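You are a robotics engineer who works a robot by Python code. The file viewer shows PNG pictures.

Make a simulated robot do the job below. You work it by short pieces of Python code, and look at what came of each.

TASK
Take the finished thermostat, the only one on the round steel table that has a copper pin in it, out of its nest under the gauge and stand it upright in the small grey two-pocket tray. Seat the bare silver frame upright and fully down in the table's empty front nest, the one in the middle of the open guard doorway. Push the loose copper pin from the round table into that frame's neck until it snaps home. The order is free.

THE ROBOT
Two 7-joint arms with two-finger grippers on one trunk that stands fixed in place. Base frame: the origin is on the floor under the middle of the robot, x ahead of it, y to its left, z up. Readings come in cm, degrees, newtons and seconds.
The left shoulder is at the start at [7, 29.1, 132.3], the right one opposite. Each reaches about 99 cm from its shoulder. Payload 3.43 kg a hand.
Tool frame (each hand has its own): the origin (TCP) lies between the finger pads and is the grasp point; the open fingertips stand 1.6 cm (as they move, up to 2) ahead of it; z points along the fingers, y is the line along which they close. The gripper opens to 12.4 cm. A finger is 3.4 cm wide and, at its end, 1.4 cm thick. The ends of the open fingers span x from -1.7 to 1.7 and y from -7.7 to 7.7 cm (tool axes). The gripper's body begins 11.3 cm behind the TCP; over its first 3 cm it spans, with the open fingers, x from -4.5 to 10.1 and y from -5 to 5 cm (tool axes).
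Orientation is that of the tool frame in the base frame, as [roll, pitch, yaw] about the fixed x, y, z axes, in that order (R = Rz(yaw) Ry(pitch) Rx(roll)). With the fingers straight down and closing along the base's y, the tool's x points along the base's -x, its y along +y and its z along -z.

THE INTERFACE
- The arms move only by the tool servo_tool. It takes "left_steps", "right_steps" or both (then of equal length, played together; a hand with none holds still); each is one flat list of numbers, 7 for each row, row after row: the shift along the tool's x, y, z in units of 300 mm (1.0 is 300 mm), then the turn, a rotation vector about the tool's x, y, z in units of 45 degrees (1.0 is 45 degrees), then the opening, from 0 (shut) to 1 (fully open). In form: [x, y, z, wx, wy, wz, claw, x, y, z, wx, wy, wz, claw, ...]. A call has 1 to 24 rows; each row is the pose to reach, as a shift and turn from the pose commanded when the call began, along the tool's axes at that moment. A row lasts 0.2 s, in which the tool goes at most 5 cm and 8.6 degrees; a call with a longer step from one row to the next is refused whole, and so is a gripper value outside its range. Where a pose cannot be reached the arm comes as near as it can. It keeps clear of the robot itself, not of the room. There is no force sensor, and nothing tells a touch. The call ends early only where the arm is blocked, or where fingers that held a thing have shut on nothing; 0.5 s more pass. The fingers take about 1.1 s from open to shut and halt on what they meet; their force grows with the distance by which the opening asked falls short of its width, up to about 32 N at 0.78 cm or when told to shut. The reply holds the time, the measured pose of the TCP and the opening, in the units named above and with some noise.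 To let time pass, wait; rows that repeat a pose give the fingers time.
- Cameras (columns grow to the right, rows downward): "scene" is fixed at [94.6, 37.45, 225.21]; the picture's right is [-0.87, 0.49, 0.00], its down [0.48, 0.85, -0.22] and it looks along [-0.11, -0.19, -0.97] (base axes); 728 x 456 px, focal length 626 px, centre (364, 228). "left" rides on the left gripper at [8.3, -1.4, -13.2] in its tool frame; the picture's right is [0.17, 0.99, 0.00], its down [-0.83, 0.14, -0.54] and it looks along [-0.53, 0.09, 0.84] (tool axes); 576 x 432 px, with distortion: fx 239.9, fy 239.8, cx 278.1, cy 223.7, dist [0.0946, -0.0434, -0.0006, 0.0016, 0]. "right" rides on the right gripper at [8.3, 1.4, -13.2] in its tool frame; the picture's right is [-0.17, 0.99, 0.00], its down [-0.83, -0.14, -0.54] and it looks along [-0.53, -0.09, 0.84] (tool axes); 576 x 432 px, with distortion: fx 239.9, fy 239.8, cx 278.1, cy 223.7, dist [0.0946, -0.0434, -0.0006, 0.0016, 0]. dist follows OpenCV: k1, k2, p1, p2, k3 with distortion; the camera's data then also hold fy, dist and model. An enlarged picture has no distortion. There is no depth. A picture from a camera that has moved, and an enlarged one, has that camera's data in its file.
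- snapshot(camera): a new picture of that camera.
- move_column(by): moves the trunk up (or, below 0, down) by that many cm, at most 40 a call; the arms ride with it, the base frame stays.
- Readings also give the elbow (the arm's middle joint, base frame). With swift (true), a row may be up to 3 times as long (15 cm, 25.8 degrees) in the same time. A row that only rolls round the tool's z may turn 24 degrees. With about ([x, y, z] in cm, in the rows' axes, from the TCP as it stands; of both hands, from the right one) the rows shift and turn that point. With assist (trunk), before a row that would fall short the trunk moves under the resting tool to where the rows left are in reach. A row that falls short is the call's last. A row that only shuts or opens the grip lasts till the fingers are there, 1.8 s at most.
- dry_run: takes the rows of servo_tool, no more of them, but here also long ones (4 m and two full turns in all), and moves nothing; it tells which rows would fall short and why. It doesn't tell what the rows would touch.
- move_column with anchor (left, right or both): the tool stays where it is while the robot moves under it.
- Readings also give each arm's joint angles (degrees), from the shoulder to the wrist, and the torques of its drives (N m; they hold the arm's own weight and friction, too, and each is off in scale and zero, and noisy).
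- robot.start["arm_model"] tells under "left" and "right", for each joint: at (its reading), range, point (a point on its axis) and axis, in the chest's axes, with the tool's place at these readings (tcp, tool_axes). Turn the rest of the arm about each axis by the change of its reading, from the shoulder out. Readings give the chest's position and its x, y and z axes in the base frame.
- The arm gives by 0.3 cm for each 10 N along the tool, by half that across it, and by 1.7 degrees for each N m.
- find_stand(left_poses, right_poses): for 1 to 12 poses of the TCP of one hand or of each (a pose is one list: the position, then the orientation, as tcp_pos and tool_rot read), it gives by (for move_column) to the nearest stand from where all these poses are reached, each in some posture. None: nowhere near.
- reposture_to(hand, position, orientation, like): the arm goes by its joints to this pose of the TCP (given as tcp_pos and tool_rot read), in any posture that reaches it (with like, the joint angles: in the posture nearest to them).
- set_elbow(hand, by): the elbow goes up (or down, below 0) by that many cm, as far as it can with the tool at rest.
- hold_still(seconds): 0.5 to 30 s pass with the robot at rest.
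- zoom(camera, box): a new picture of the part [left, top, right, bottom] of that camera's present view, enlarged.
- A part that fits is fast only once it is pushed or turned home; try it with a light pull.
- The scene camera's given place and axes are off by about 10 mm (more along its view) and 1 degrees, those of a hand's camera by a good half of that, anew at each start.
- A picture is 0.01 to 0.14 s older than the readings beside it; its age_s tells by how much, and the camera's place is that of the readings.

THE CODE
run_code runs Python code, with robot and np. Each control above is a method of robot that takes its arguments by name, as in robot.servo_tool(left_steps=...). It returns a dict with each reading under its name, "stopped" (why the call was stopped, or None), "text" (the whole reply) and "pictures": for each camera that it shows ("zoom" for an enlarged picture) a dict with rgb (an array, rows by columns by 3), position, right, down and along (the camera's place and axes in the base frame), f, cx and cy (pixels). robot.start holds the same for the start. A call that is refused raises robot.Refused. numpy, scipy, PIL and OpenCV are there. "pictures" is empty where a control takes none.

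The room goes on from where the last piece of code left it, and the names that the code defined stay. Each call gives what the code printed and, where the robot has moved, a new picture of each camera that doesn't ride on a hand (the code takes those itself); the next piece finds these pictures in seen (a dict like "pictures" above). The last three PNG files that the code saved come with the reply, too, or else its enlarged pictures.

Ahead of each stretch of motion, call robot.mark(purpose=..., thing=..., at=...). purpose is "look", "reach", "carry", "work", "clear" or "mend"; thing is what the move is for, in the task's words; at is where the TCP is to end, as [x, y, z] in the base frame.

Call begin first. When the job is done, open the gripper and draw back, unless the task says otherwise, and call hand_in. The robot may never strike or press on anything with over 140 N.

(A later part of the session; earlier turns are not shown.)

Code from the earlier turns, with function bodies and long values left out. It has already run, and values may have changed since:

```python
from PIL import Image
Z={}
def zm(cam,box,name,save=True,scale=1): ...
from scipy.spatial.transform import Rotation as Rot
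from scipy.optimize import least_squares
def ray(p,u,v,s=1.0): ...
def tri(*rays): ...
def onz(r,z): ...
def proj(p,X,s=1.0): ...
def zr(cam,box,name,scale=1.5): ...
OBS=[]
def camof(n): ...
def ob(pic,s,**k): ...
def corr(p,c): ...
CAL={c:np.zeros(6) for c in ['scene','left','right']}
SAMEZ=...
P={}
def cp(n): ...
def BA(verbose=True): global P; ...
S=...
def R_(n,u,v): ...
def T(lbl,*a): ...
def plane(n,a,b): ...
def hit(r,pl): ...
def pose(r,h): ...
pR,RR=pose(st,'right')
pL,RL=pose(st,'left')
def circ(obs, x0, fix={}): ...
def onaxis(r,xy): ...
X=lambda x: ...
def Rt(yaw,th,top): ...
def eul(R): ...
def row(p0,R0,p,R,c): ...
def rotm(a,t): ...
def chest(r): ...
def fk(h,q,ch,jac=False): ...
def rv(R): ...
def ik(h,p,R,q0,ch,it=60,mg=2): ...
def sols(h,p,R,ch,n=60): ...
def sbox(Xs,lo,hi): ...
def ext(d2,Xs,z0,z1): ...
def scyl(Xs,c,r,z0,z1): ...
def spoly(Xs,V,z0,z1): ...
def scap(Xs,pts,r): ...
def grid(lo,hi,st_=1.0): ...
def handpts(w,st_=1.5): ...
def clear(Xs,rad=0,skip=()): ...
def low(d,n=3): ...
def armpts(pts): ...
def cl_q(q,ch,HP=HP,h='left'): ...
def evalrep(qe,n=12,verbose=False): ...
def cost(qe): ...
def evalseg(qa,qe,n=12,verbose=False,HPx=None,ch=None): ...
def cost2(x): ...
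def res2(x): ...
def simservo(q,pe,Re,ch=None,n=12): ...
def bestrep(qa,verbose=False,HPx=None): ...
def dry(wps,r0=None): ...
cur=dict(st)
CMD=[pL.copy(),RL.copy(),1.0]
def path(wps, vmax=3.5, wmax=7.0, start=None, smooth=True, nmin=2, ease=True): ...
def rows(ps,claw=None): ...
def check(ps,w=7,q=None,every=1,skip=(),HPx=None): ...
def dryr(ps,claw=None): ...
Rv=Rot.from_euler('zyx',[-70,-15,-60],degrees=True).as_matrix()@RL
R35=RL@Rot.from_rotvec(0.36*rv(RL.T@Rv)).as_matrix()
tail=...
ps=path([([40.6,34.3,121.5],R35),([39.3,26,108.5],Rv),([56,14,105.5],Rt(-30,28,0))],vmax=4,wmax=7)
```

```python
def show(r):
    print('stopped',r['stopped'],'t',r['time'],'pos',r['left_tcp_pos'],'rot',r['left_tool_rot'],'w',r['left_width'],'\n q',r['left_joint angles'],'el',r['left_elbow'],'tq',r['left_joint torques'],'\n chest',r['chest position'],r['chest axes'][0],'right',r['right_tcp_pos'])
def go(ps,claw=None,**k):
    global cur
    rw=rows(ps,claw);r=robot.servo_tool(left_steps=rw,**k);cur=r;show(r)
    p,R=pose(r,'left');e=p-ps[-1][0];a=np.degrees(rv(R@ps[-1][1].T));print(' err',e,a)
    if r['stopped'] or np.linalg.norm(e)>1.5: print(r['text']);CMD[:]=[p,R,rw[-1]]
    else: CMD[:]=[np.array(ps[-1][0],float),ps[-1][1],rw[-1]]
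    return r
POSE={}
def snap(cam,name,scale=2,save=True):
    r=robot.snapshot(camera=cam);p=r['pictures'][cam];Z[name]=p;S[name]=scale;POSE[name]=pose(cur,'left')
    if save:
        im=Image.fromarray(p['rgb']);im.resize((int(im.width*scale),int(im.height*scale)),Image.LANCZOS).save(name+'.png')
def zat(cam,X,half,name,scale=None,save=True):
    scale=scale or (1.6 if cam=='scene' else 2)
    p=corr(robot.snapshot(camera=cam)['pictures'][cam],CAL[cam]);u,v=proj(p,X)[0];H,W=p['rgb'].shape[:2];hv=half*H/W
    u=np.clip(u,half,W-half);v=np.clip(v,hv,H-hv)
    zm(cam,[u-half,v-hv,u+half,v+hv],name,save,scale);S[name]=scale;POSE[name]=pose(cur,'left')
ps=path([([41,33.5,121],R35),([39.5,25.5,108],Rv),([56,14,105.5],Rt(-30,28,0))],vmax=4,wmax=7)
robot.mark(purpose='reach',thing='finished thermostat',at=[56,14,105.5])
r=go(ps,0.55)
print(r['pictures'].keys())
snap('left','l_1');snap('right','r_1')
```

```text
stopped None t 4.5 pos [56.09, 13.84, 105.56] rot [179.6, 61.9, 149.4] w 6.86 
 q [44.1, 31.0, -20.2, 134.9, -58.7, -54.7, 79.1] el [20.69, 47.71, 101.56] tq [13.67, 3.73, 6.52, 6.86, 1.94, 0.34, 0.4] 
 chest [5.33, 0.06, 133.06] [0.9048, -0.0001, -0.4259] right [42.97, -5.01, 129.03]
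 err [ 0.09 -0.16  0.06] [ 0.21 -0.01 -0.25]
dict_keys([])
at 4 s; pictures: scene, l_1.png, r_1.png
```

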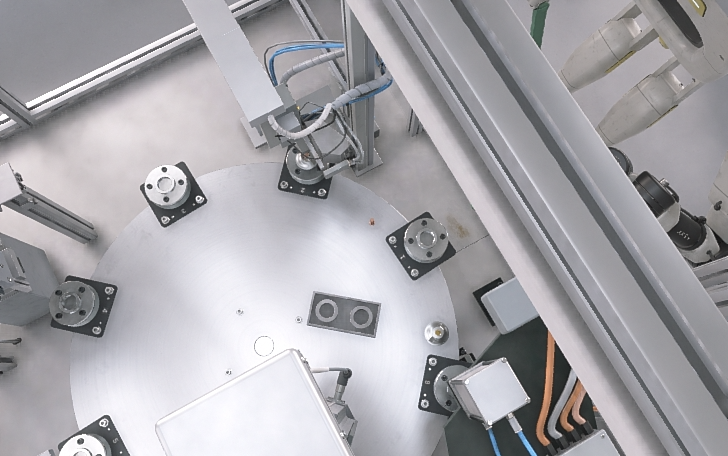

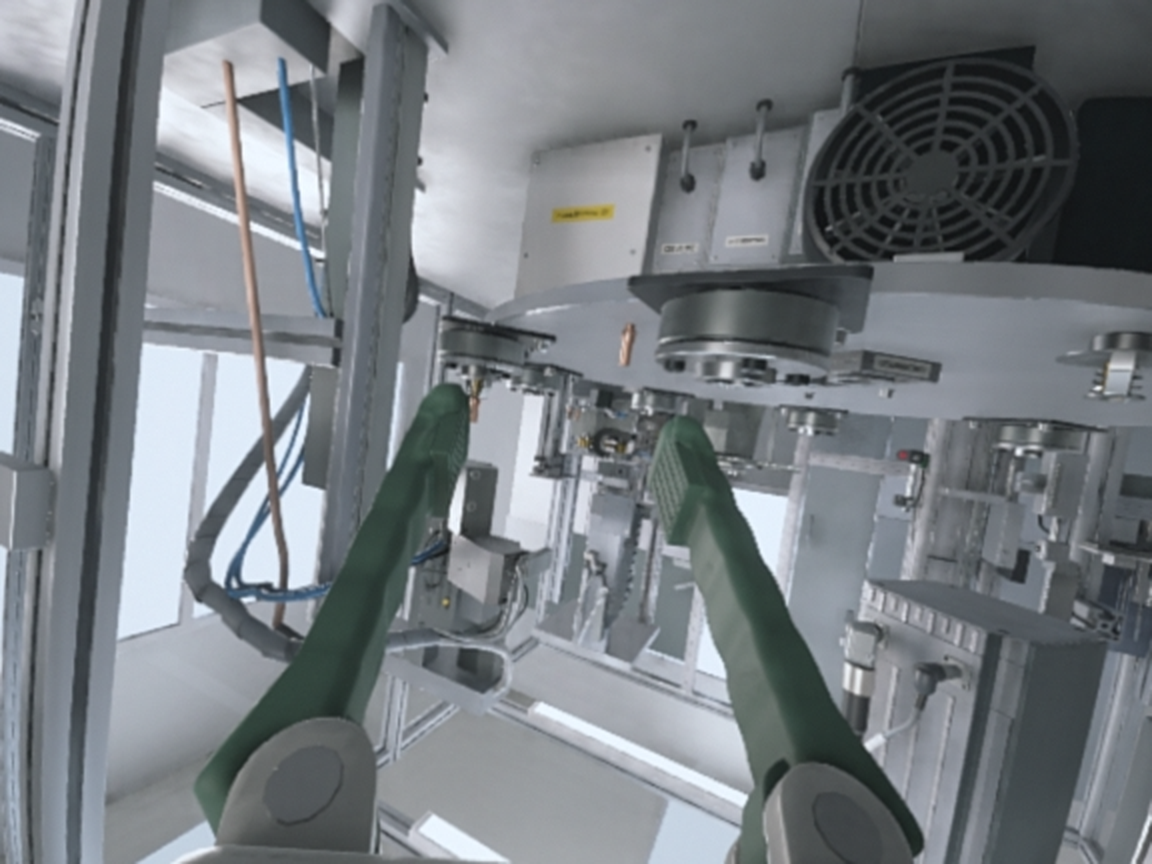

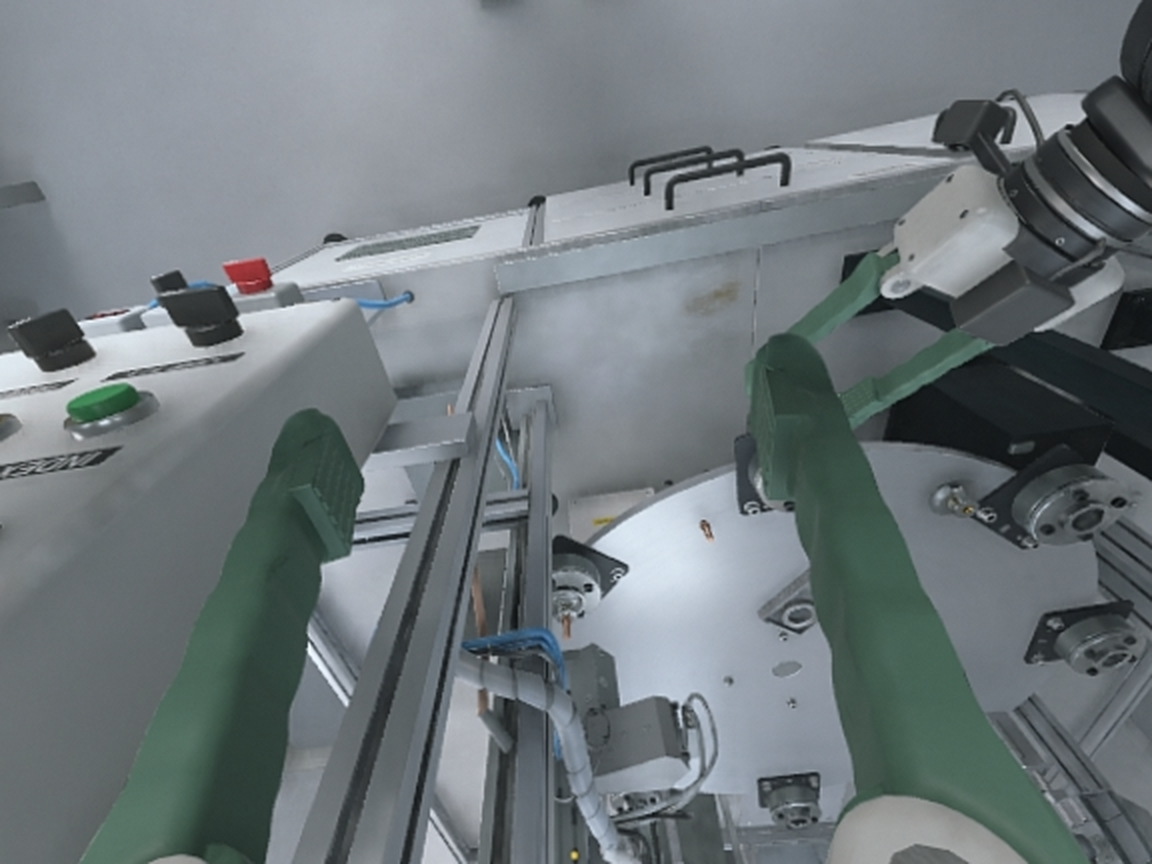

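```python
zr('right',[376,20,576,220],'r_hand',2);S['r_hand']=2;POSE['r_hand']=pose(cur,'left')
zr('left',[205,145,295,215],'l_1th',2);S['l_1th']=2
zr('left',[205,220,295,330],'l_1g',2);S['l_1g']=2
```

```text
at 4 s; pictures: r_hand.png, l_1th.png, l_1g.png
```

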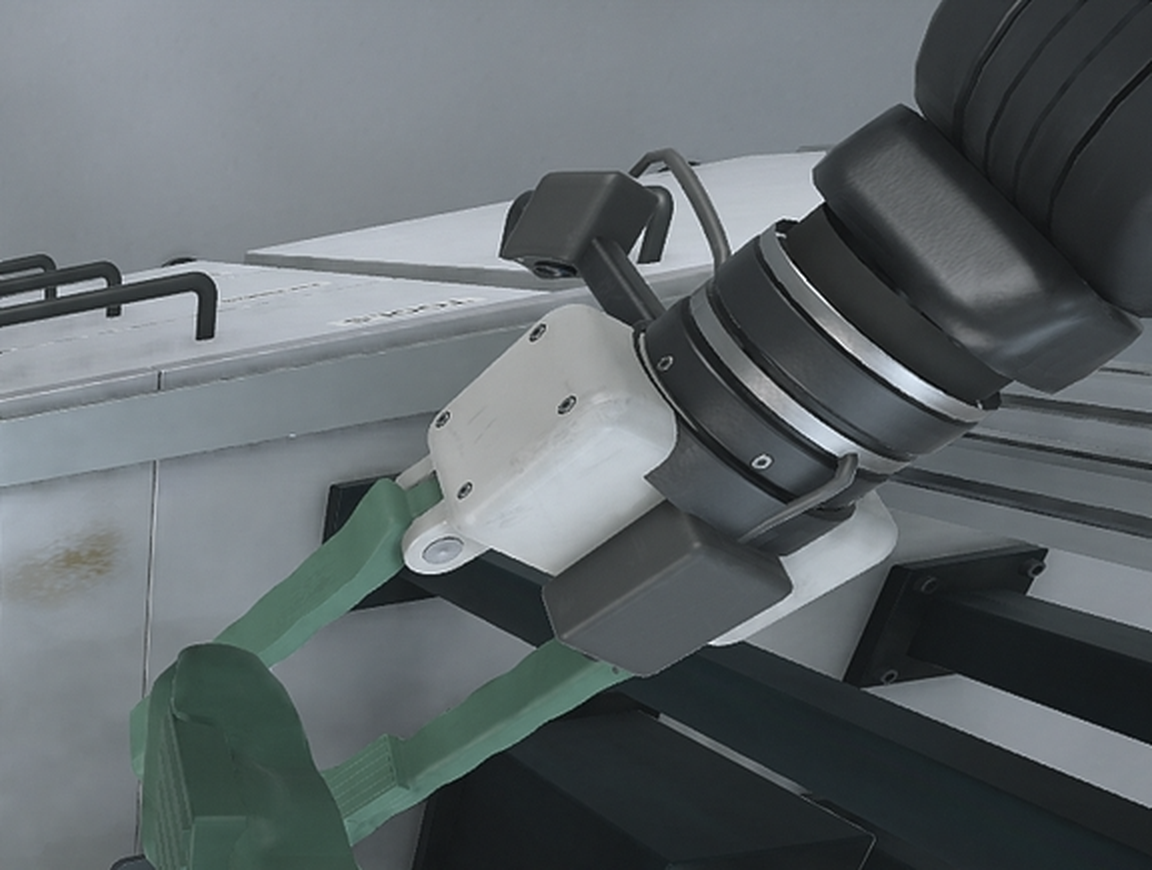

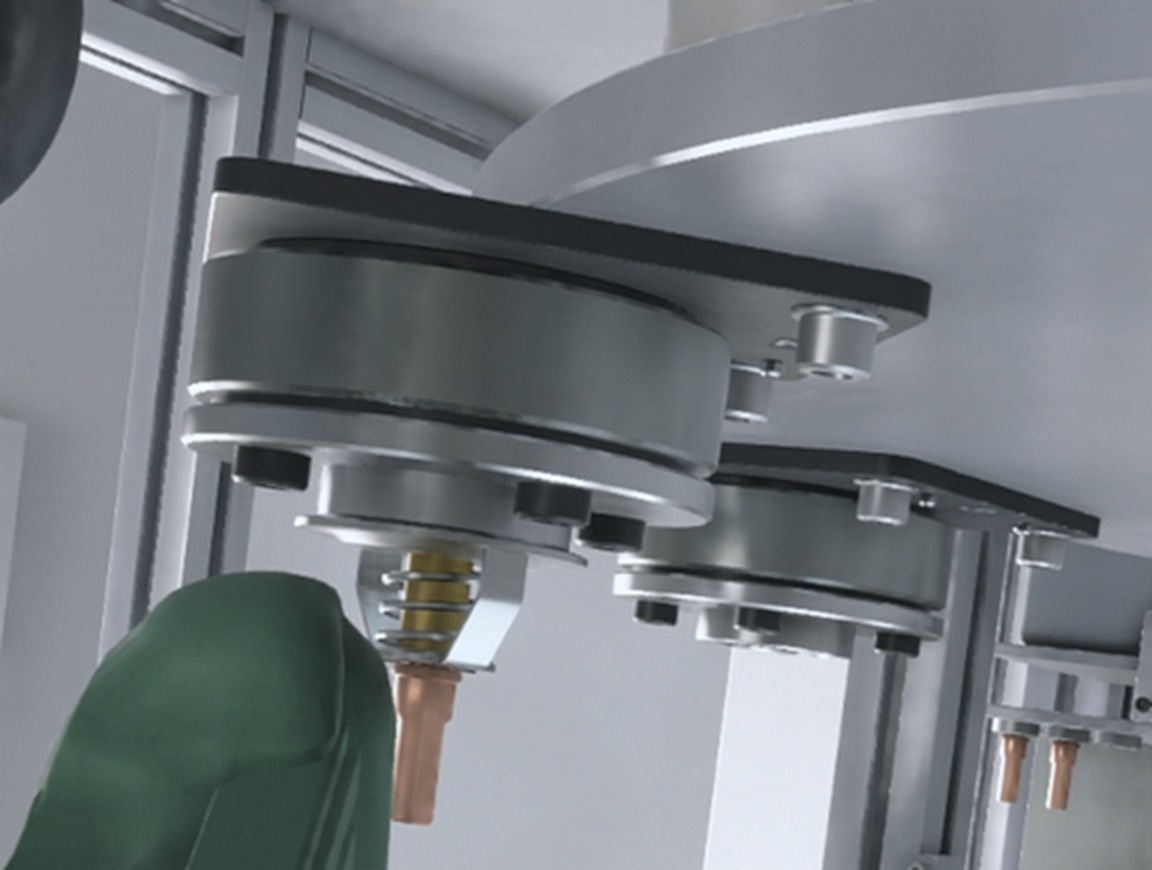

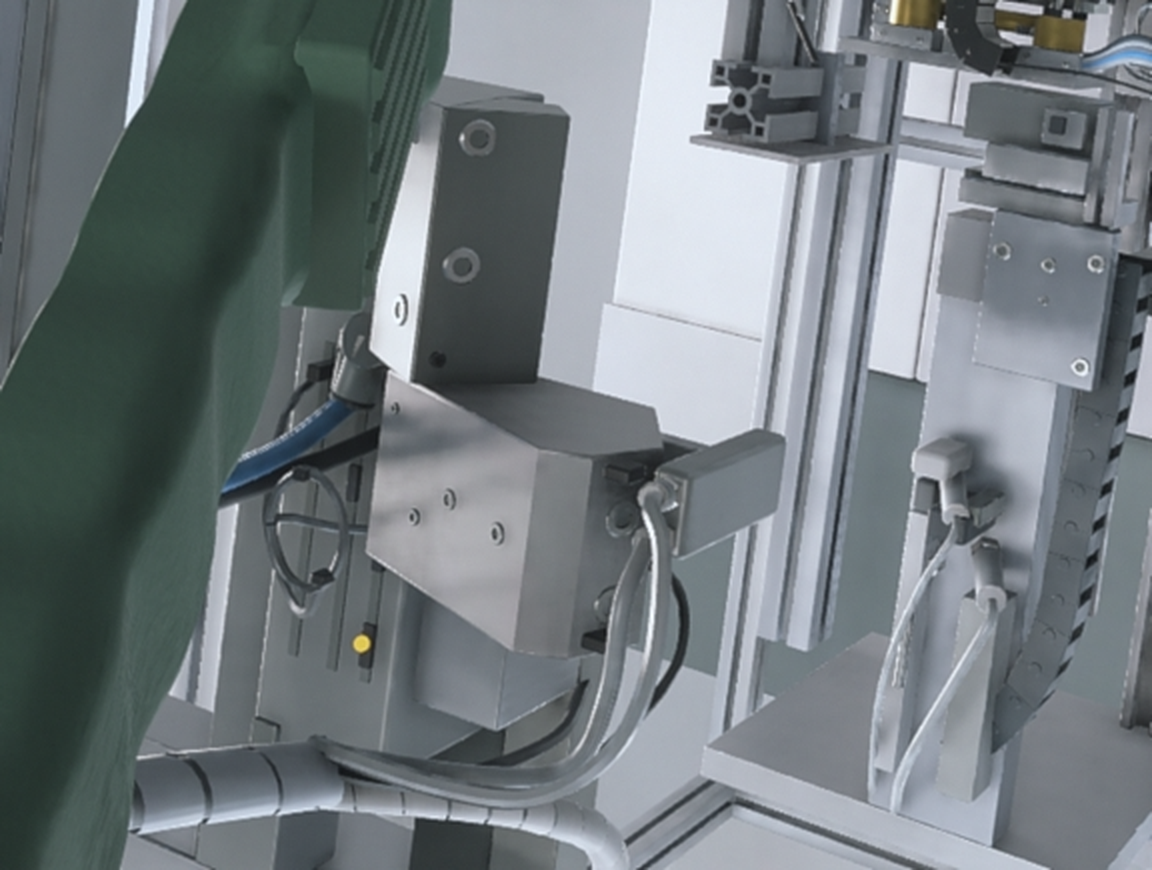

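```python
zr('left',[300,120,440,215],'l_1n',2);S['l_1n']=2
zr('left',[400,155,490,215],'l_1t',2);S['l_1t']=2
zr('left',[516,160,576,208],'l_1f',2);S['l_1f']=2
for n in ['l_1th','l_1g','l_1n','l_1t','l_1f']:
    print(n,{k:tuple(int(a) for a in proj(cp(n),v,2)[0]) for k,v in P.items() if 0<proj(cp(n),v,2)[0][0]<1152 and 0<proj(cp(n),v,2)[0][1]<870})
```

```text
l_1th {'b2a': (865, 363), 'b2b': (759, 406), 'k2a': (634, 537), 'k2b': (583, 511), 'thtop': (435, 814)}
l_1g {'gb': (495, 136)}
l_1n {'b1a': (420, 457), 'b1b': (996, 481), 'b5b': (997, 783), 'c0': (545, 648), 'c1': (793, 633), 'c2': (878, 702), 'cc': (844, 647), 'pintop': (132, 558), 't1': (841, 644), 't2': (1090, 634)}
l_1t {'b1b': (271, 265), 'b5b': (272, 753), 'c2': (79, 622), 'cc': (24, 534), 't1': (19, 529), 't2': (422, 513)}
l_1f {'frtop': (839, 718)}
at 4 s; pictures: l_1n.png, l_1t.png, l_1f.png
```

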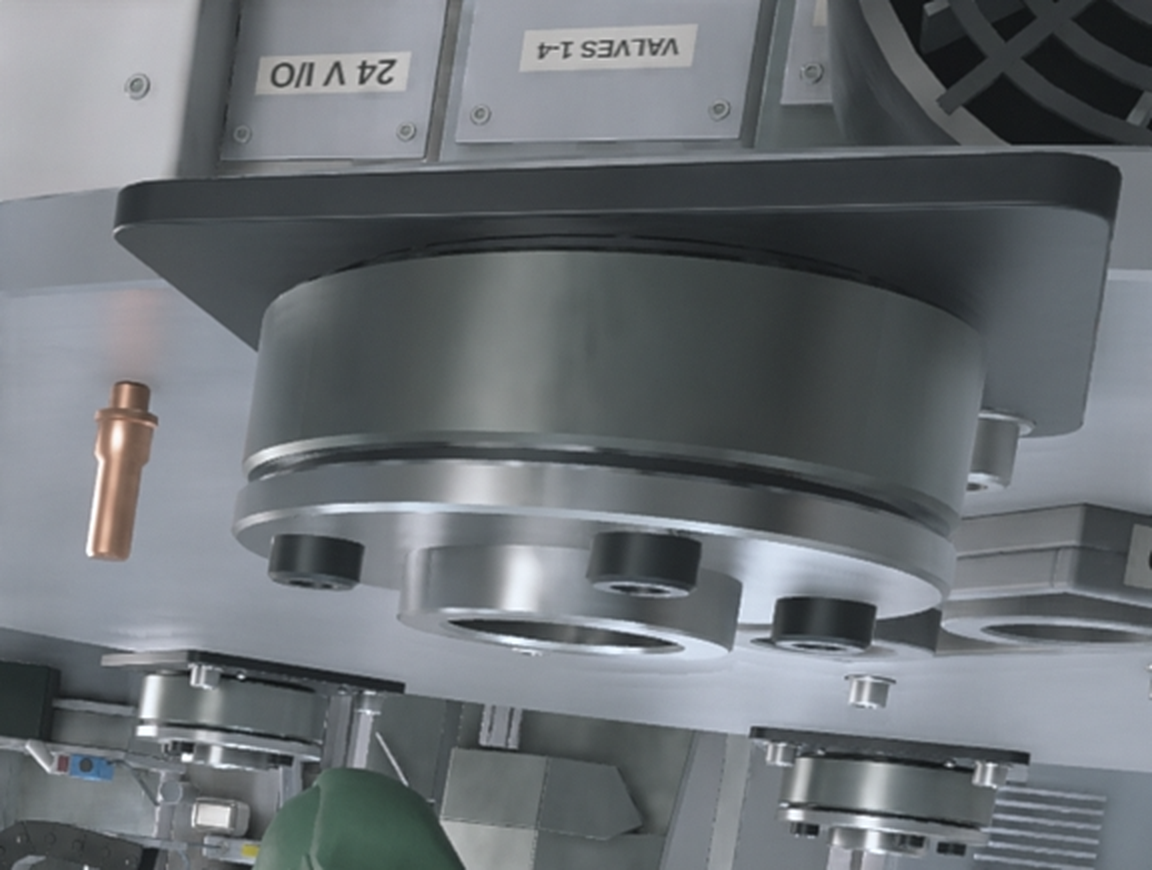

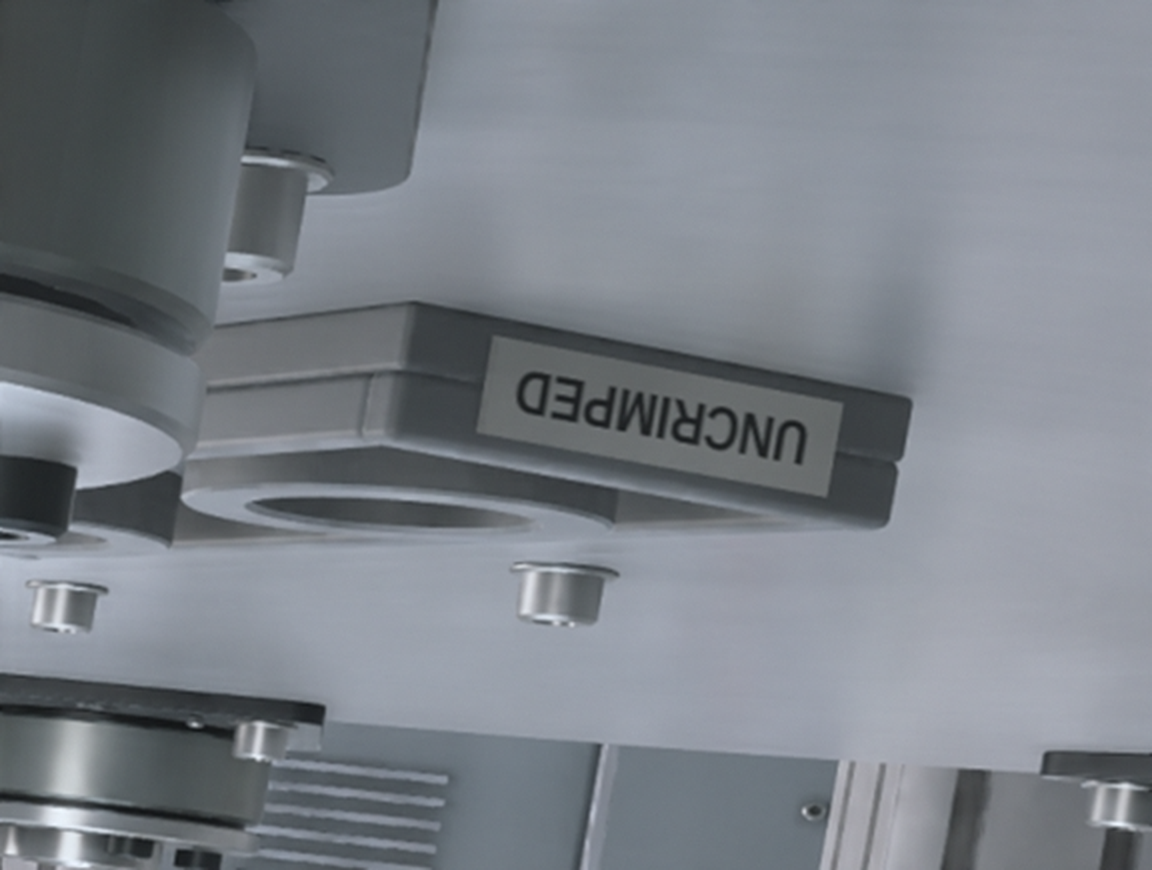

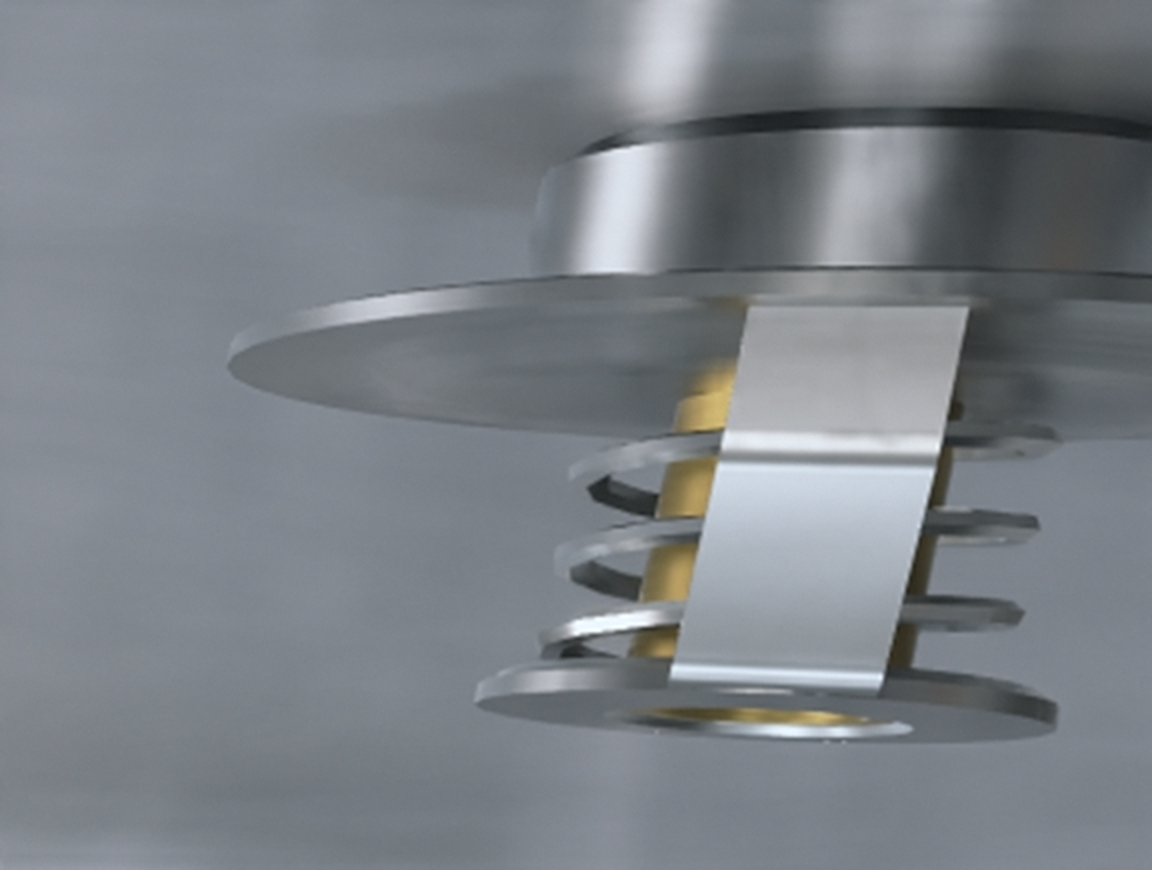

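```python
ob('l_1th',2,b2a=(833,372),b2b=(738,416),k2a=(610,545),k2b=(551,518),k2d=(269,484),thtop=(412,822),b3a=(881,521),b3b=(1038,566))
ob('l_g',2,b3a=(603,427),b3b=(695,577),gb2=(2,346),gc1=(130,165),gc2=(274,258))
ob('r_g',2,gb2=(441,276),gc1=(404,131),gc2=(483,184),gs1=(601,437),gs2=(514,460),gs3=(463,518),gs4=(384,333),gtb=(668,538))
ob('s_g',1.6,gtb=(730,290),yel=(324,22))
ob('r_low',2,yel=(422,847))
ob('l_1g',2,gb=(477,138),gb2=(461,265),gc1=(443,108),gc2=(569,116),gs1=(497,533),gs2=(448,498),gs3=(414,516),gs4=(400,310),gtb=(513,650),yel=(362,644))
ob('l_1n',2,pintop=(107,555),k1a=(314,582),k1d=(641,588),k1c=(822,644),n1=(565,635),c2=(868,707),b5b=(989,785),b5a=(779,764))
ob('l_1t',2,b1b=(236,272),t2=(390,514),c4=(556,623))
ob('l_1f',2,frtop=(765,717))
SAMEZ[0]+=['b3a','b3b','b5a'];SAMEZ[1]+=['c4']
BA()
```

```text
scene [-0.5  -0.52 -1.79] [ 1.06 -0.49 -0.64]
left [ 0.15 -0.58 -0.98] [ 0.56 -0.44  0.45]
right [ 0.26 -0.11  1.58] [-0.11  0.63  0.11]
b1a [76.03 13.57 97.28] [('s_nest', 0.7), ('r_low', 1.0)]
b1b [75.33 22.12 97.28] [('s_nest', 3.1), ('l_low', 1.6), ('l_1t', 0.8)]
b2a [84.43 -3.   97.29] [('s_th', 0.4), ('l_th', 0.6), ('r_th', 0.8), ('l_1th', 0.6)]
b2b [90.84 -8.53 97.29] [('s_th', 0.1), ('l_th', 0.6), ('l_1th', 0.6)]
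b3a [108.71 -14.52  97.29] [('l_1th', 0.3), ('l_g', 0.2)]
b3b [117.26 -13.94  97.29] [('l_1th', 0.4), ('l_g', 0.0)]
b5a [145.01  18.69  97.29] [('r_low', 0.4), ('l_1n', 0.4)]
b5b [144.24  27.09  97.28] [('l_low', 1.1), ('r_low', 1.0), ('l_1n', 0.5)]
b8a [81.31 39.74 97.29] [('s_tray', 0.0), ('r_fr', 0.1)]
b8b [86.86 46.04 97.29] [('r_fr', 0.9), ('s_lefto', 0.6)]
c0 [111.51  11.58  96.58] [('r_low', 0.5), ('s_mid', 0.1)]
c1 [101.5   19.06  96.59] [('s_tray', 0.7), ('l_low', 0.6), ('r_low', 0.3), ('s_mid', 0.4)]
c2 [118.97  21.6   96.58] [('l_low', 0.5), ('r_low', 0.9), ('s_mid', 0.3), ('l_1n', 1.0)]
c4 [108.99  29.07  96.59] [('l_low', 0.1), ('l_1t', 0.6)]
cc [110.19  20.3   95.83] [('l_low', 0.7), ('r_low', 0.7), ('s_mid', 0.3)]
frtop [77.84 35.19 98.98] [('s_tray', 0.6), ('r_fr', 0.3), ('l_1f', 0.4)]
gb [ 80.12  -6.14 110.45] [('l_th', 0.2), ('r_th', 0.3), ('l_1g', 0.3)]
gb2 [ 80.18  -6.13 113.58] [('l_g', 1.0), ('r_g', 0.7), ('l_1g', 1.0)]
gc1 [ 79.51  -6.77 109.8 ] [('l_g', 0.6), ('r_g', 0.5), ('l_1g', 0.7)]
gc2 [ 82.23  -4.91 109.81] [('l_g', 0.5), ('r_g', 0.9), ('l_1g', 0.8)]
gs1 [ 78.12  -2.82 119.04] [('r_g', 0.1), ('l_1g', 0.1)]
gs2 [ 78.95  -4.85 118.92] [('r_g', 0.3), ('l_1g', 0.3)]
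gs3 [ 79.47  -6.15 119.82] [('r_g', 0.1), ('l_1g', 0.1)]
gs4 [ 79.99  -7.7  115.06] [('r_g', 0.0), ('l_1g', 0.0)]
gtb [ 77.76  -1.76 121.41] [('r_g', 0.4), ('s_g', 0.6), ('l_1g', 0.3)]
h1 [48.12 12.04 61.  ] [('l_up', 0.0), ('r_up', 0.0)]
h2 [48.09 28.23 61.  ] [('l_up', 0.2), ('r_up', 0.2)]
h5 [48.13 12.04 41.32] [('l_up', 0.2), ('r_up', 0.2)]
h6 [48.14 28.3  41.32] [('l_up', 0.1), ('r_up', 0.1)]
k1a [ 69.05  14.25 100.25] [('s_nest', 0.0), ('l_1n', 0.0)]
k1c [ 71.42  20.54 100.24] [('s_nest', 0.3), ('l_1n', 0.4)]
k1d [ 67.07  18.57 100.25] [('s_nest', 0.2), ('l_1n', 0.2)]
k2a [ 87.13  -8.6  100.25] [('s_th', 0.2), ('l_th', 0.3), ('l_1th', 0.2)]
k2b [ 82.71  -6.91 100.25] [('l_th', 0.3), ('r_th', 0.3), ('l_1th', 0.4)]
k2d [ 80.93 -11.34 100.26] [('l_th', 0.2), ('l_1th', 0.7)]
n1 [ 70.23  17.42 100.54] [('s_nest', 0.7), ('l_1n', 0.4)]
pa [56.23 32.11 77.44] [('l_up', 0.3), ('r_up', 0.2)]
pb [56.19 38.59 77.44] [('l_up', 0.3), ('r_up', 0.4)]
pc [72.16 41.54 77.29] [('l_up', 0.7), ('r_up', 0.6)]
pintop [78.13  8.15 98.95] [('s_nest', 0.6), ('l_th', 1.4), ('r_th', 0.5), ('l_1n', 0.9)]
seam [52.01 20.18 75.34] [('l_up', 0.3), ('r_up', 0.3)]
t1 [95.46 20.27 97.46] [('s_tray', 0.3), ('l_low', 0.6)]
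t2 [89.83 24.81 97.47] [('s_tray', 0.3), ('l_low', 0.9), ('l_1t', 0.1)]
thtop [ 84.07  -9.97 105.57] [('l_th', 0.4), ('r_th', 0.3), ('l_1th', 0.8)]
yel [ 83.19  -9.99 125.26] [('s_g', 0.5), ('r_low', 0.4), ('l_1g', 0.8)]
at 4 s; pictures: none, as the robot has not moved
```

```python
def toolray(n,u,v,ps_=None):
    p,R=ps_ or POSE[n];o,d=R_(n,u,v);return R.T@(o-p),R.T@d
def sym(n,a,b,axis=1,n2=None):
    o1,d1=toolray(n,*a);o2,d2=toolray(n2 or n,*b);m=np.ones(3);m[axis]=-1
    return tri((o1,d1),(o2*m,d2*m))
print('box rear',sym('r_hand',(700,540),(793,585)));print('box front',sym('r_hand',(555,640),(643,677)))
print('screws front',sym('r_hand',(443,419),(464,490),0),'rear',sym('r_hand',(538,331),(567,404),0))
Yp=lambda y:(np.array([0,y,0.]),np.array([0,1.,0]))
print('box side',[hit(toolray('r_hand',*uv),Yp(-2.3)) for uv in [(668,502),(545,590)]])
for y in [-3,-3.5,-4]: print('cam housing',y,[hit(toolray('r_hand',*uv),Yp(y)) for uv in [(546,172),(620,172),(578,262),(500,258)]])
print('lens',hit(toolray('r_hand',553,268),Yp(-1.4)),'cable',hit(toolray('r_hand',668,152),Yp(-1.4)))
print('pivot',hit(toolray('r_hand',443,551),Yp(-4)))
print('wrist',[hit(toolray('r_hand',*uv),(np.zeros(3),np.array([-.6,-.8,0]))) for uv in [(650,325),(780,222),(998,405),(815,180),(900,105),(1060,390),(1140,320),(918,70)]],toolray('r_hand',800,350))
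POSE['l_0']=(pL,RL);POSE['r_0']=(pR,RR)
print('cam in tool',toolray('l_1',0,0)[0],toolray('r_0',0,0)[0])
print('pivots',sym('l_1',(303,785),(843,826)))
zr('left',[170,180,280,275],'l_1fa',2);zr('left',[300,195,410,290],'l_1fb',2)
for n in ['l_1fa','l_1fb']:S[n]=2;POSE[n]=POSE['l_1']
zr('right',[365,110,505,225],'r_hand2',2);S['r_hand2']=2;POSE['r_hand2']=POSE['l_1']
```

```text
box rear (array([ -4. ,  -1.5, -14.8]), array([0., 0.]))
box front (array([ -4.17,  -1.51, -11.31]), array([0.02, 0.02]))
screws front (array([  1.48,  -5.12, -12.4 ]), array([0., 0.])) rear (array([  1.5 ,  -5.15, -15.11]), array([0., 0.]))
box side [array([ -3.19,  -2.3 , -14.88]), array([ -3.27,  -2.3 , -11.88])]
cam housing -3 [array([ 10.14,  -3.  , -15.69]), array([  7.37,  -3.  , -17.07]), array([  5.63,  -3.  , -15.5 ]), array([  8.6 ,  -3.  , -13.91])]
cam housing -3.5 [array([  9.31,  -3.5 , -15.89]), array([  6.61,  -3.5 , -17.23]), array([  4.9,  -3.5, -15.7]), array([  7.81,  -3.5 , -14.15])]
cam housing -4 [array([  8.49,  -4.  , -16.09]), array([  5.84,  -4.  , -17.4 ]), array([  4.18,  -4.  , -15.91]), array([  7.01,  -4.  , -14.38])]
lens [  8.63  -1.4  -14.27] cable [  8.86  -1.4  -17.55]
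pivot [ -1.53  -4.   -10.78]
wrist [array([  2.72,  -2.04, -15.89]), array([  2.63,  -1.97, -18.7 ]), array([ -2.33,   1.75, -18.92]), array([  2.81,  -2.11, -19.52]), array([  2.86,  -2.14, -21.1 ]), array([ -2.65,   1.99, -19.66]), array([ -2.36,   1.77, -21.01]), array([  3.12,  -2.34, -21.6 ])] (array([-26.89, -25.36, -24.54]), array([0.72, 0.66, 0.19]))
cam in tool [  9.38  -1.48 -13.78] [  7.46   1.37 -11.74]
pivots (array([  2.17,  -3.53, -10.74]), array([0.01, 0.01]))
at 4 s; pictures: l_1fa.png, l_1fb.png, r_hand2.png
```

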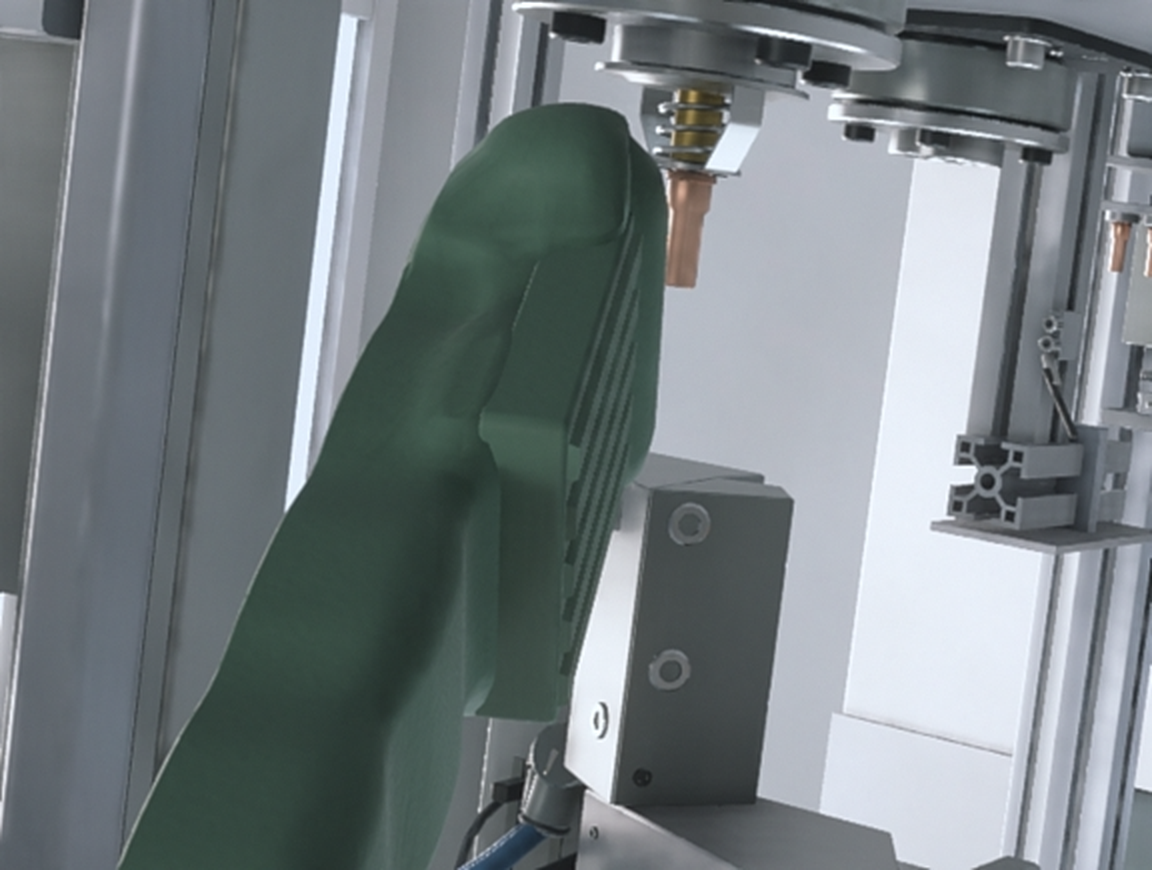

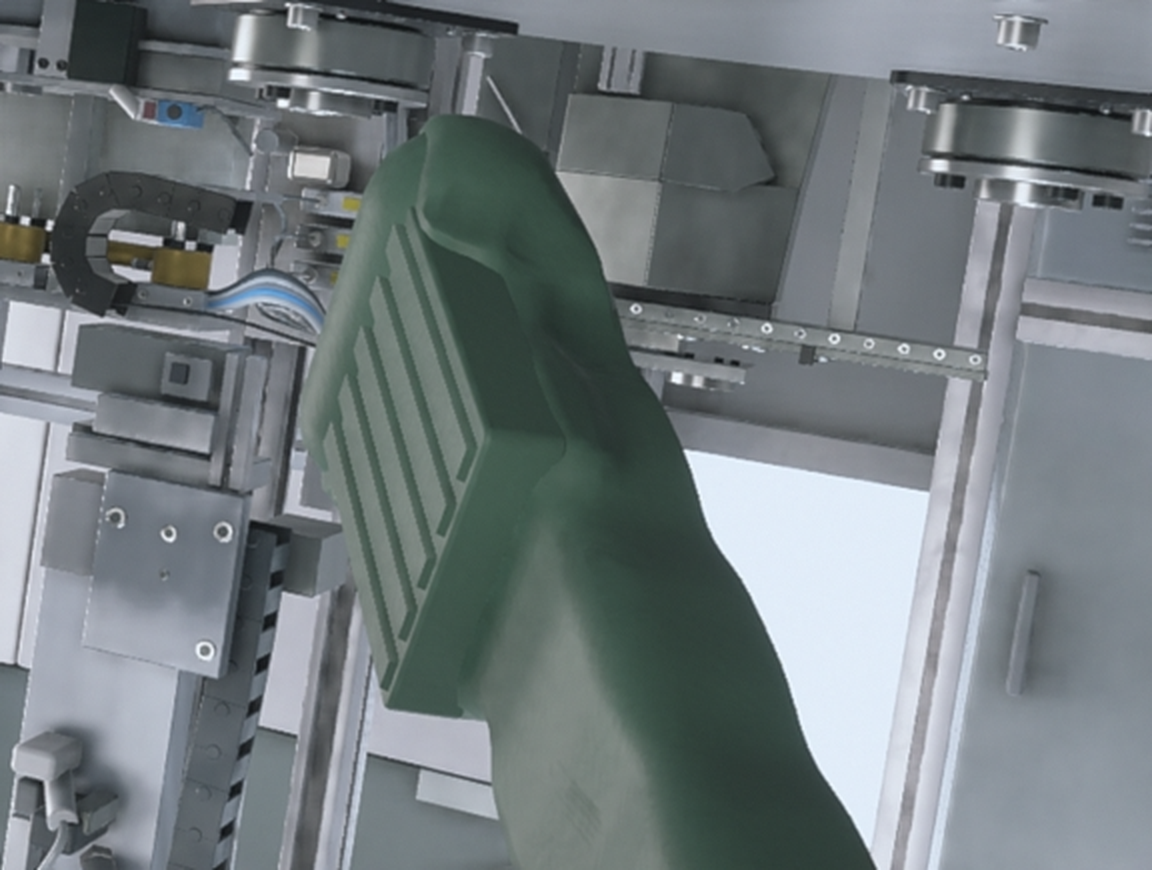

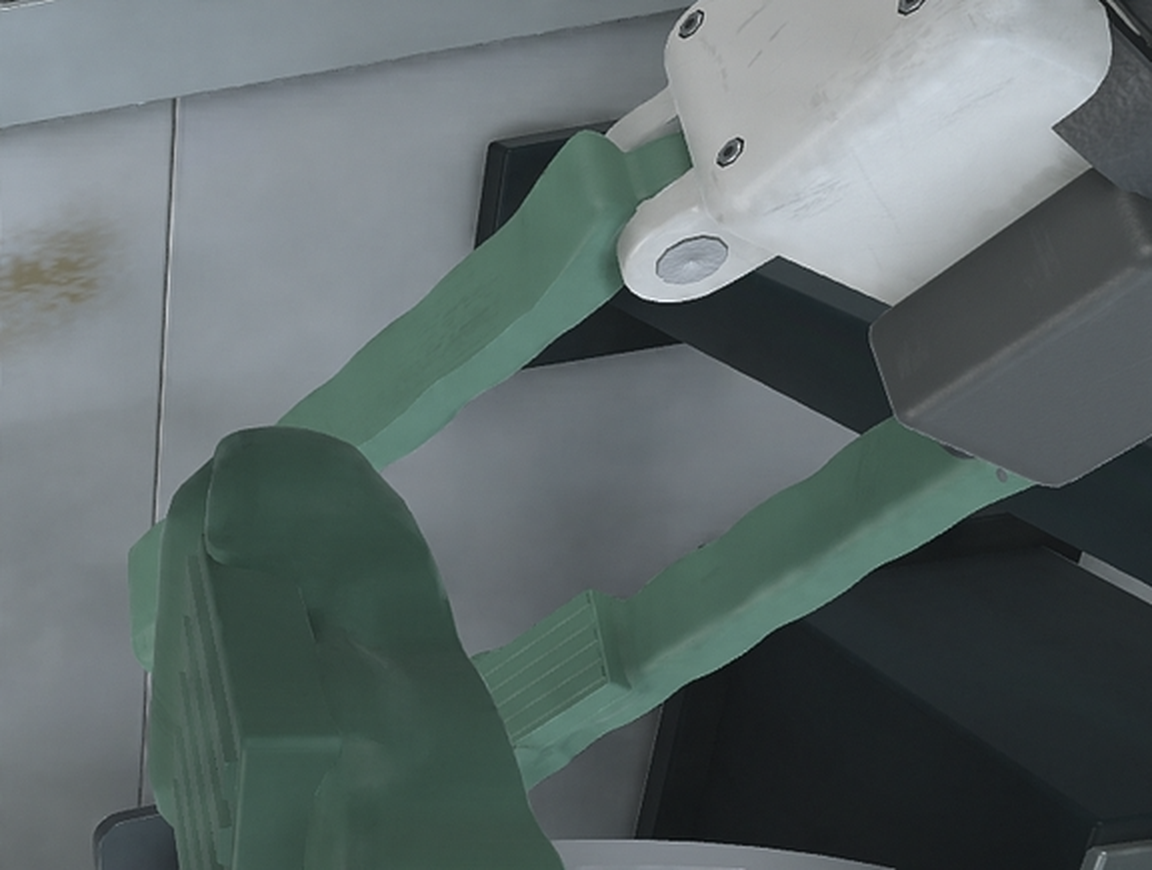

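```python
for n in ['l_f1','l_c']: POSE[n]=(pL,RL)
for n in ['r_f1','r_right']: POSE[n]=(pR,RR)
TOBS=[('piv','l_1',1,-1,303,785),('piv','l_1',1,1,843,826),('piv','r_hand2',-1,-1,691,260),
('pad69','l_1fa',1,-1,563,425),('pad69','l_1fa',-1,-1,557,719),('pad69','l_1fb',1,1,488,435),('pad69','l_1fb',-1,1,388,707),('pad69','r_hand2',1,1,592,592),('pad69','r_hand2',-1,1,613,682),
('pad124','l_f1',1,-1,660,390),('pad124','l_f1',-1,-1,668,632),('pad124','r_f1',1,-1,497,413),('pad124','r_f1',-1,-1,646,693),('pad124','r_right',1,1,74,167),('pad124','r_right',-1,1,54,408),('pad124','l_c',1,1,925,40),('pad124','l_c',-1,1,860,178)]
TP={'piv':np.array([2,3.5,-10.7]),'pad69':np.array([1.3,3.5,-1]),'pad124':np.array([1.3,6,-1.])}
def BA(verbose=True):
    global P
    names=sorted({o[0] for o in OBS})
    names=[n for n in names if len({tuple(np.round(Z[o[1]]['position']/2)) for o in OBS if o[0]==n})>1]
    X0=[P[n] if n in P else tri(*[ray(cp(o[1]),*o[2:]) for o in OBS if o[0]==n])[0] for n in names]
    tn=list(TP);cams=['scene','left','right']
    obs=[o for o in OBS if o[0] in names]
    def nrm(pic,u,v,s):
        p=Z[pic];d=np.linalg.solve(np.stack([p['right'],p['down'],p['along']],1),ray(p,u,v,s)[1]);return d[:2]/d[2]
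    al=[(o[1],o[2],o[3],o[4]) for o in obs]+[(o[1],o[4],o[5],S[o[1]]) for o in TOBS]
    M=np.array([nrm(*a) for a in al]);ci=np.array([cams.index(camof(a[0])) for a in al]);sig=np.where(ci==0,.0004,.0013)[:,None]
    pc=[corr(Z[a[0]],np.zeros(6)) for a in al];B=np.array([np.stack([p['right'],p['down'],p['along']],1) for p in pc]);O=np.array([p['position'] for p in pc])
    pi=[names.index(o[0]) for o in obs];N=len(names)
    def res(x):
        C=x[:18].reshape(3,6);XX=x[18:].reshape(-1,3)
        W=np.vstack([XX[pi],[POSE[o[1]][0]+POSE[o[1]][1]@(XX[N+tn.index(o[0])]*[o[2],o[3],1]) for o in TOBS]])
        c=np.einsum('nji,nj->ni',B,W-O)-C[ci,:3];c=np.einsum('nji,nj->ni',Rot.from_rotvec(C[:,3:]).as_matrix()[ci],c)
        r=list(((c[:,:2]/c[:,2:]-M)/sig).ravel())
        r+=list(C[0]/[1,1,1.5,.0175,.0175,.0175])
        for k in (1,2): r+=list(C[k]/[.55,.55,1,.01,.01,.01])
        for g in SAMEZ:
            zz=np.array([XX[names.index(n),2] for n in g if n in names])
            if len(zz)>1: r+=list((zz-zz.mean())/0.03)
        return np.array(r)
    sol=least_squares(res,np.concatenate([CAL[c] for c in cams]+X0+[TP[k] for k in tn]),loss='soft_l1',x_scale='jac')
    for i,c in enumerate(cams): CAL[c]=sol.x[6*i:6*i+6]
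    XX=sol.x[18:].reshape(-1,3);P=dict(zip(names,XX));TP.update(zip(tn,XX[N:]));r=res(sol.x)
    for c in cams: print(c,CAL[c][:3],np.degrees(CAL[c][3:]))
    print('big',[(o[0],o[1],round(float(np.hypot(*r[2*i:2*i+2])),1)) for i,o in enumerate(obs+TOBS) if np.hypot(*r[2*i:2*i+2])>1.5])
    print(TP);print({k:P[k] for k in ['thtop','pintop','frtop','n1','t1','t2','k2a','k2b','gc1','gc2','gtb','cc','b1a']})
BA()
print('rib rear',sym('l_1fb',(467,447),(581,422),1,'l_1fa'),'rib front',sym('l_1fb',(403,212),(632,232),1,'l_1fa'),'lip corner',sym('l_1fb',(424,222),(625,235),1,'l_1fa'),'tip',sym('l_1fb',(425,135),(630,135),1,'l_1fa'),'tip far',sym('l_1fb',(303,425),(655,430),1,'l_1fa'))
print('lip',[hit(toolray('l_1fb',*uv),Yp(3.45)) for uv in [(432,117),(425,135),(385,160),(365,190),(300,410),(306,445),(424,222),(403,212),(322,430),(467,447),(380,685)]])
print('tip from right',[hit(toolray('r_hand2',*uv),Yp(-4.2)) for uv in [(160,522),(130,550),(135,650),(150,670)]])
```

```text
scene [-0.51 -0.84 -1.2 ] [ 1.1  -0.55 -0.33]
left [ 0.04 -0.47 -0.74] [ 0.59 -0.8   0.55]
right [0.43 0.07 1.57] [-0.    0.25  0.36]
big [('b1b', 's_nest', 3.0), ('b1b', 'l_low', 2.9), ('b5b', 'l_low', 1.9), ('c2', 'r_low', 1.7), ('b5b', 'r_low', 1.9), ('gb2', 'l_1g', 2.3), ('gc1', 'l_1g', 1.7), ('gtb', 'l_1g', 1.9), ('c2', 'l_1n', 2.6), ('c4', 'l_1t', 2.7), ('piv', 'l_1', 2.1), ('piv', 'l_1', 5.1), ('piv', 'r_hand2', 6.0), ('pad69', 'l_1fa', 2.6), ('pad69', 'r_hand2', 3.5), ('pad69', 'r_hand2', 4.2), ('pad124', 'l_f1', 1.6), ('pad124', 'l_c', 2.0), ('pad124', 'l_c', 1.5)]
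{'piv': array([  1.31,   3.81, -10.35]), 'pad69': array([ 1.21,  3.58, -1.93]), 'pad124': array([ 1.2 ,  5.5 , -2.32])}
{'thtop': array([ 83.94, -10.28, 105.72]), 'pintop': array([78.08,  7.81, 99.13]), 'frtop': array([77.93, 34.71, 99.2 ]), 'n1': array([ 70.28,  17.08, 100.72]), 't1': array([95.38, 19.78, 97.65]), 't2': array([89.8 , 24.33, 97.66]), 'k2a': array([ 86.96,  -8.92, 100.42]), 'k2b': array([ 82.57,  -7.23, 100.43]), 'gc1': array([ 79.41,  -7.05, 109.93]), 'gc2': array([ 82.12,  -5.22, 109.94]), 'gtb': array([ 77.64,  -2.01, 121.5 ]), 'cc': array([110.07,  19.71,  95.91]), 'b1a': array([76.03, 13.21, 97.45])}
rib rear (array([ 1.2 ,  3.46, -1.94]), array([0.08, 0.08])) rib front (array([1.11, 3.62, 1.02]), array([0.04, 0.04])) lip corner (array([1.39, 3.59, 0.43]), array([0.03, 0.03])) tip (array([1.63, 3.75, 1.46]), array([0.01, 0.01])) tip far (array([-0.84,  3.37,  1.07]), array([0.1, 0.1]))
lip [array([2.21, 3.45, 0.59]), array([2.05, 3.45, 0.61]), array([1.44, 3.45, 1.31]), array([1.02, 3.45, 1.55]), array([-1.09,  3.45,  1.48]), array([-1.15,  3.45,  1.06]), array([1.63, 3.45, 0.06]), array([1.42, 3.45, 0.55]), array([-0.8 ,  3.45,  0.8 ]), array([ 1.14,  3.45, -2.  ]), array([-0.97,  3.45, -1.99])]
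tip from right [array([ 2.25, -4.2 ,  1.29]), array([ 2.23, -4.2 ,  2.32]), array([-0.58, -4.2 ,  2.3 ]), array([-1.41, -4.2 ,  1.86])]
at 4 s; pictures: none, as the robot has not moved
```

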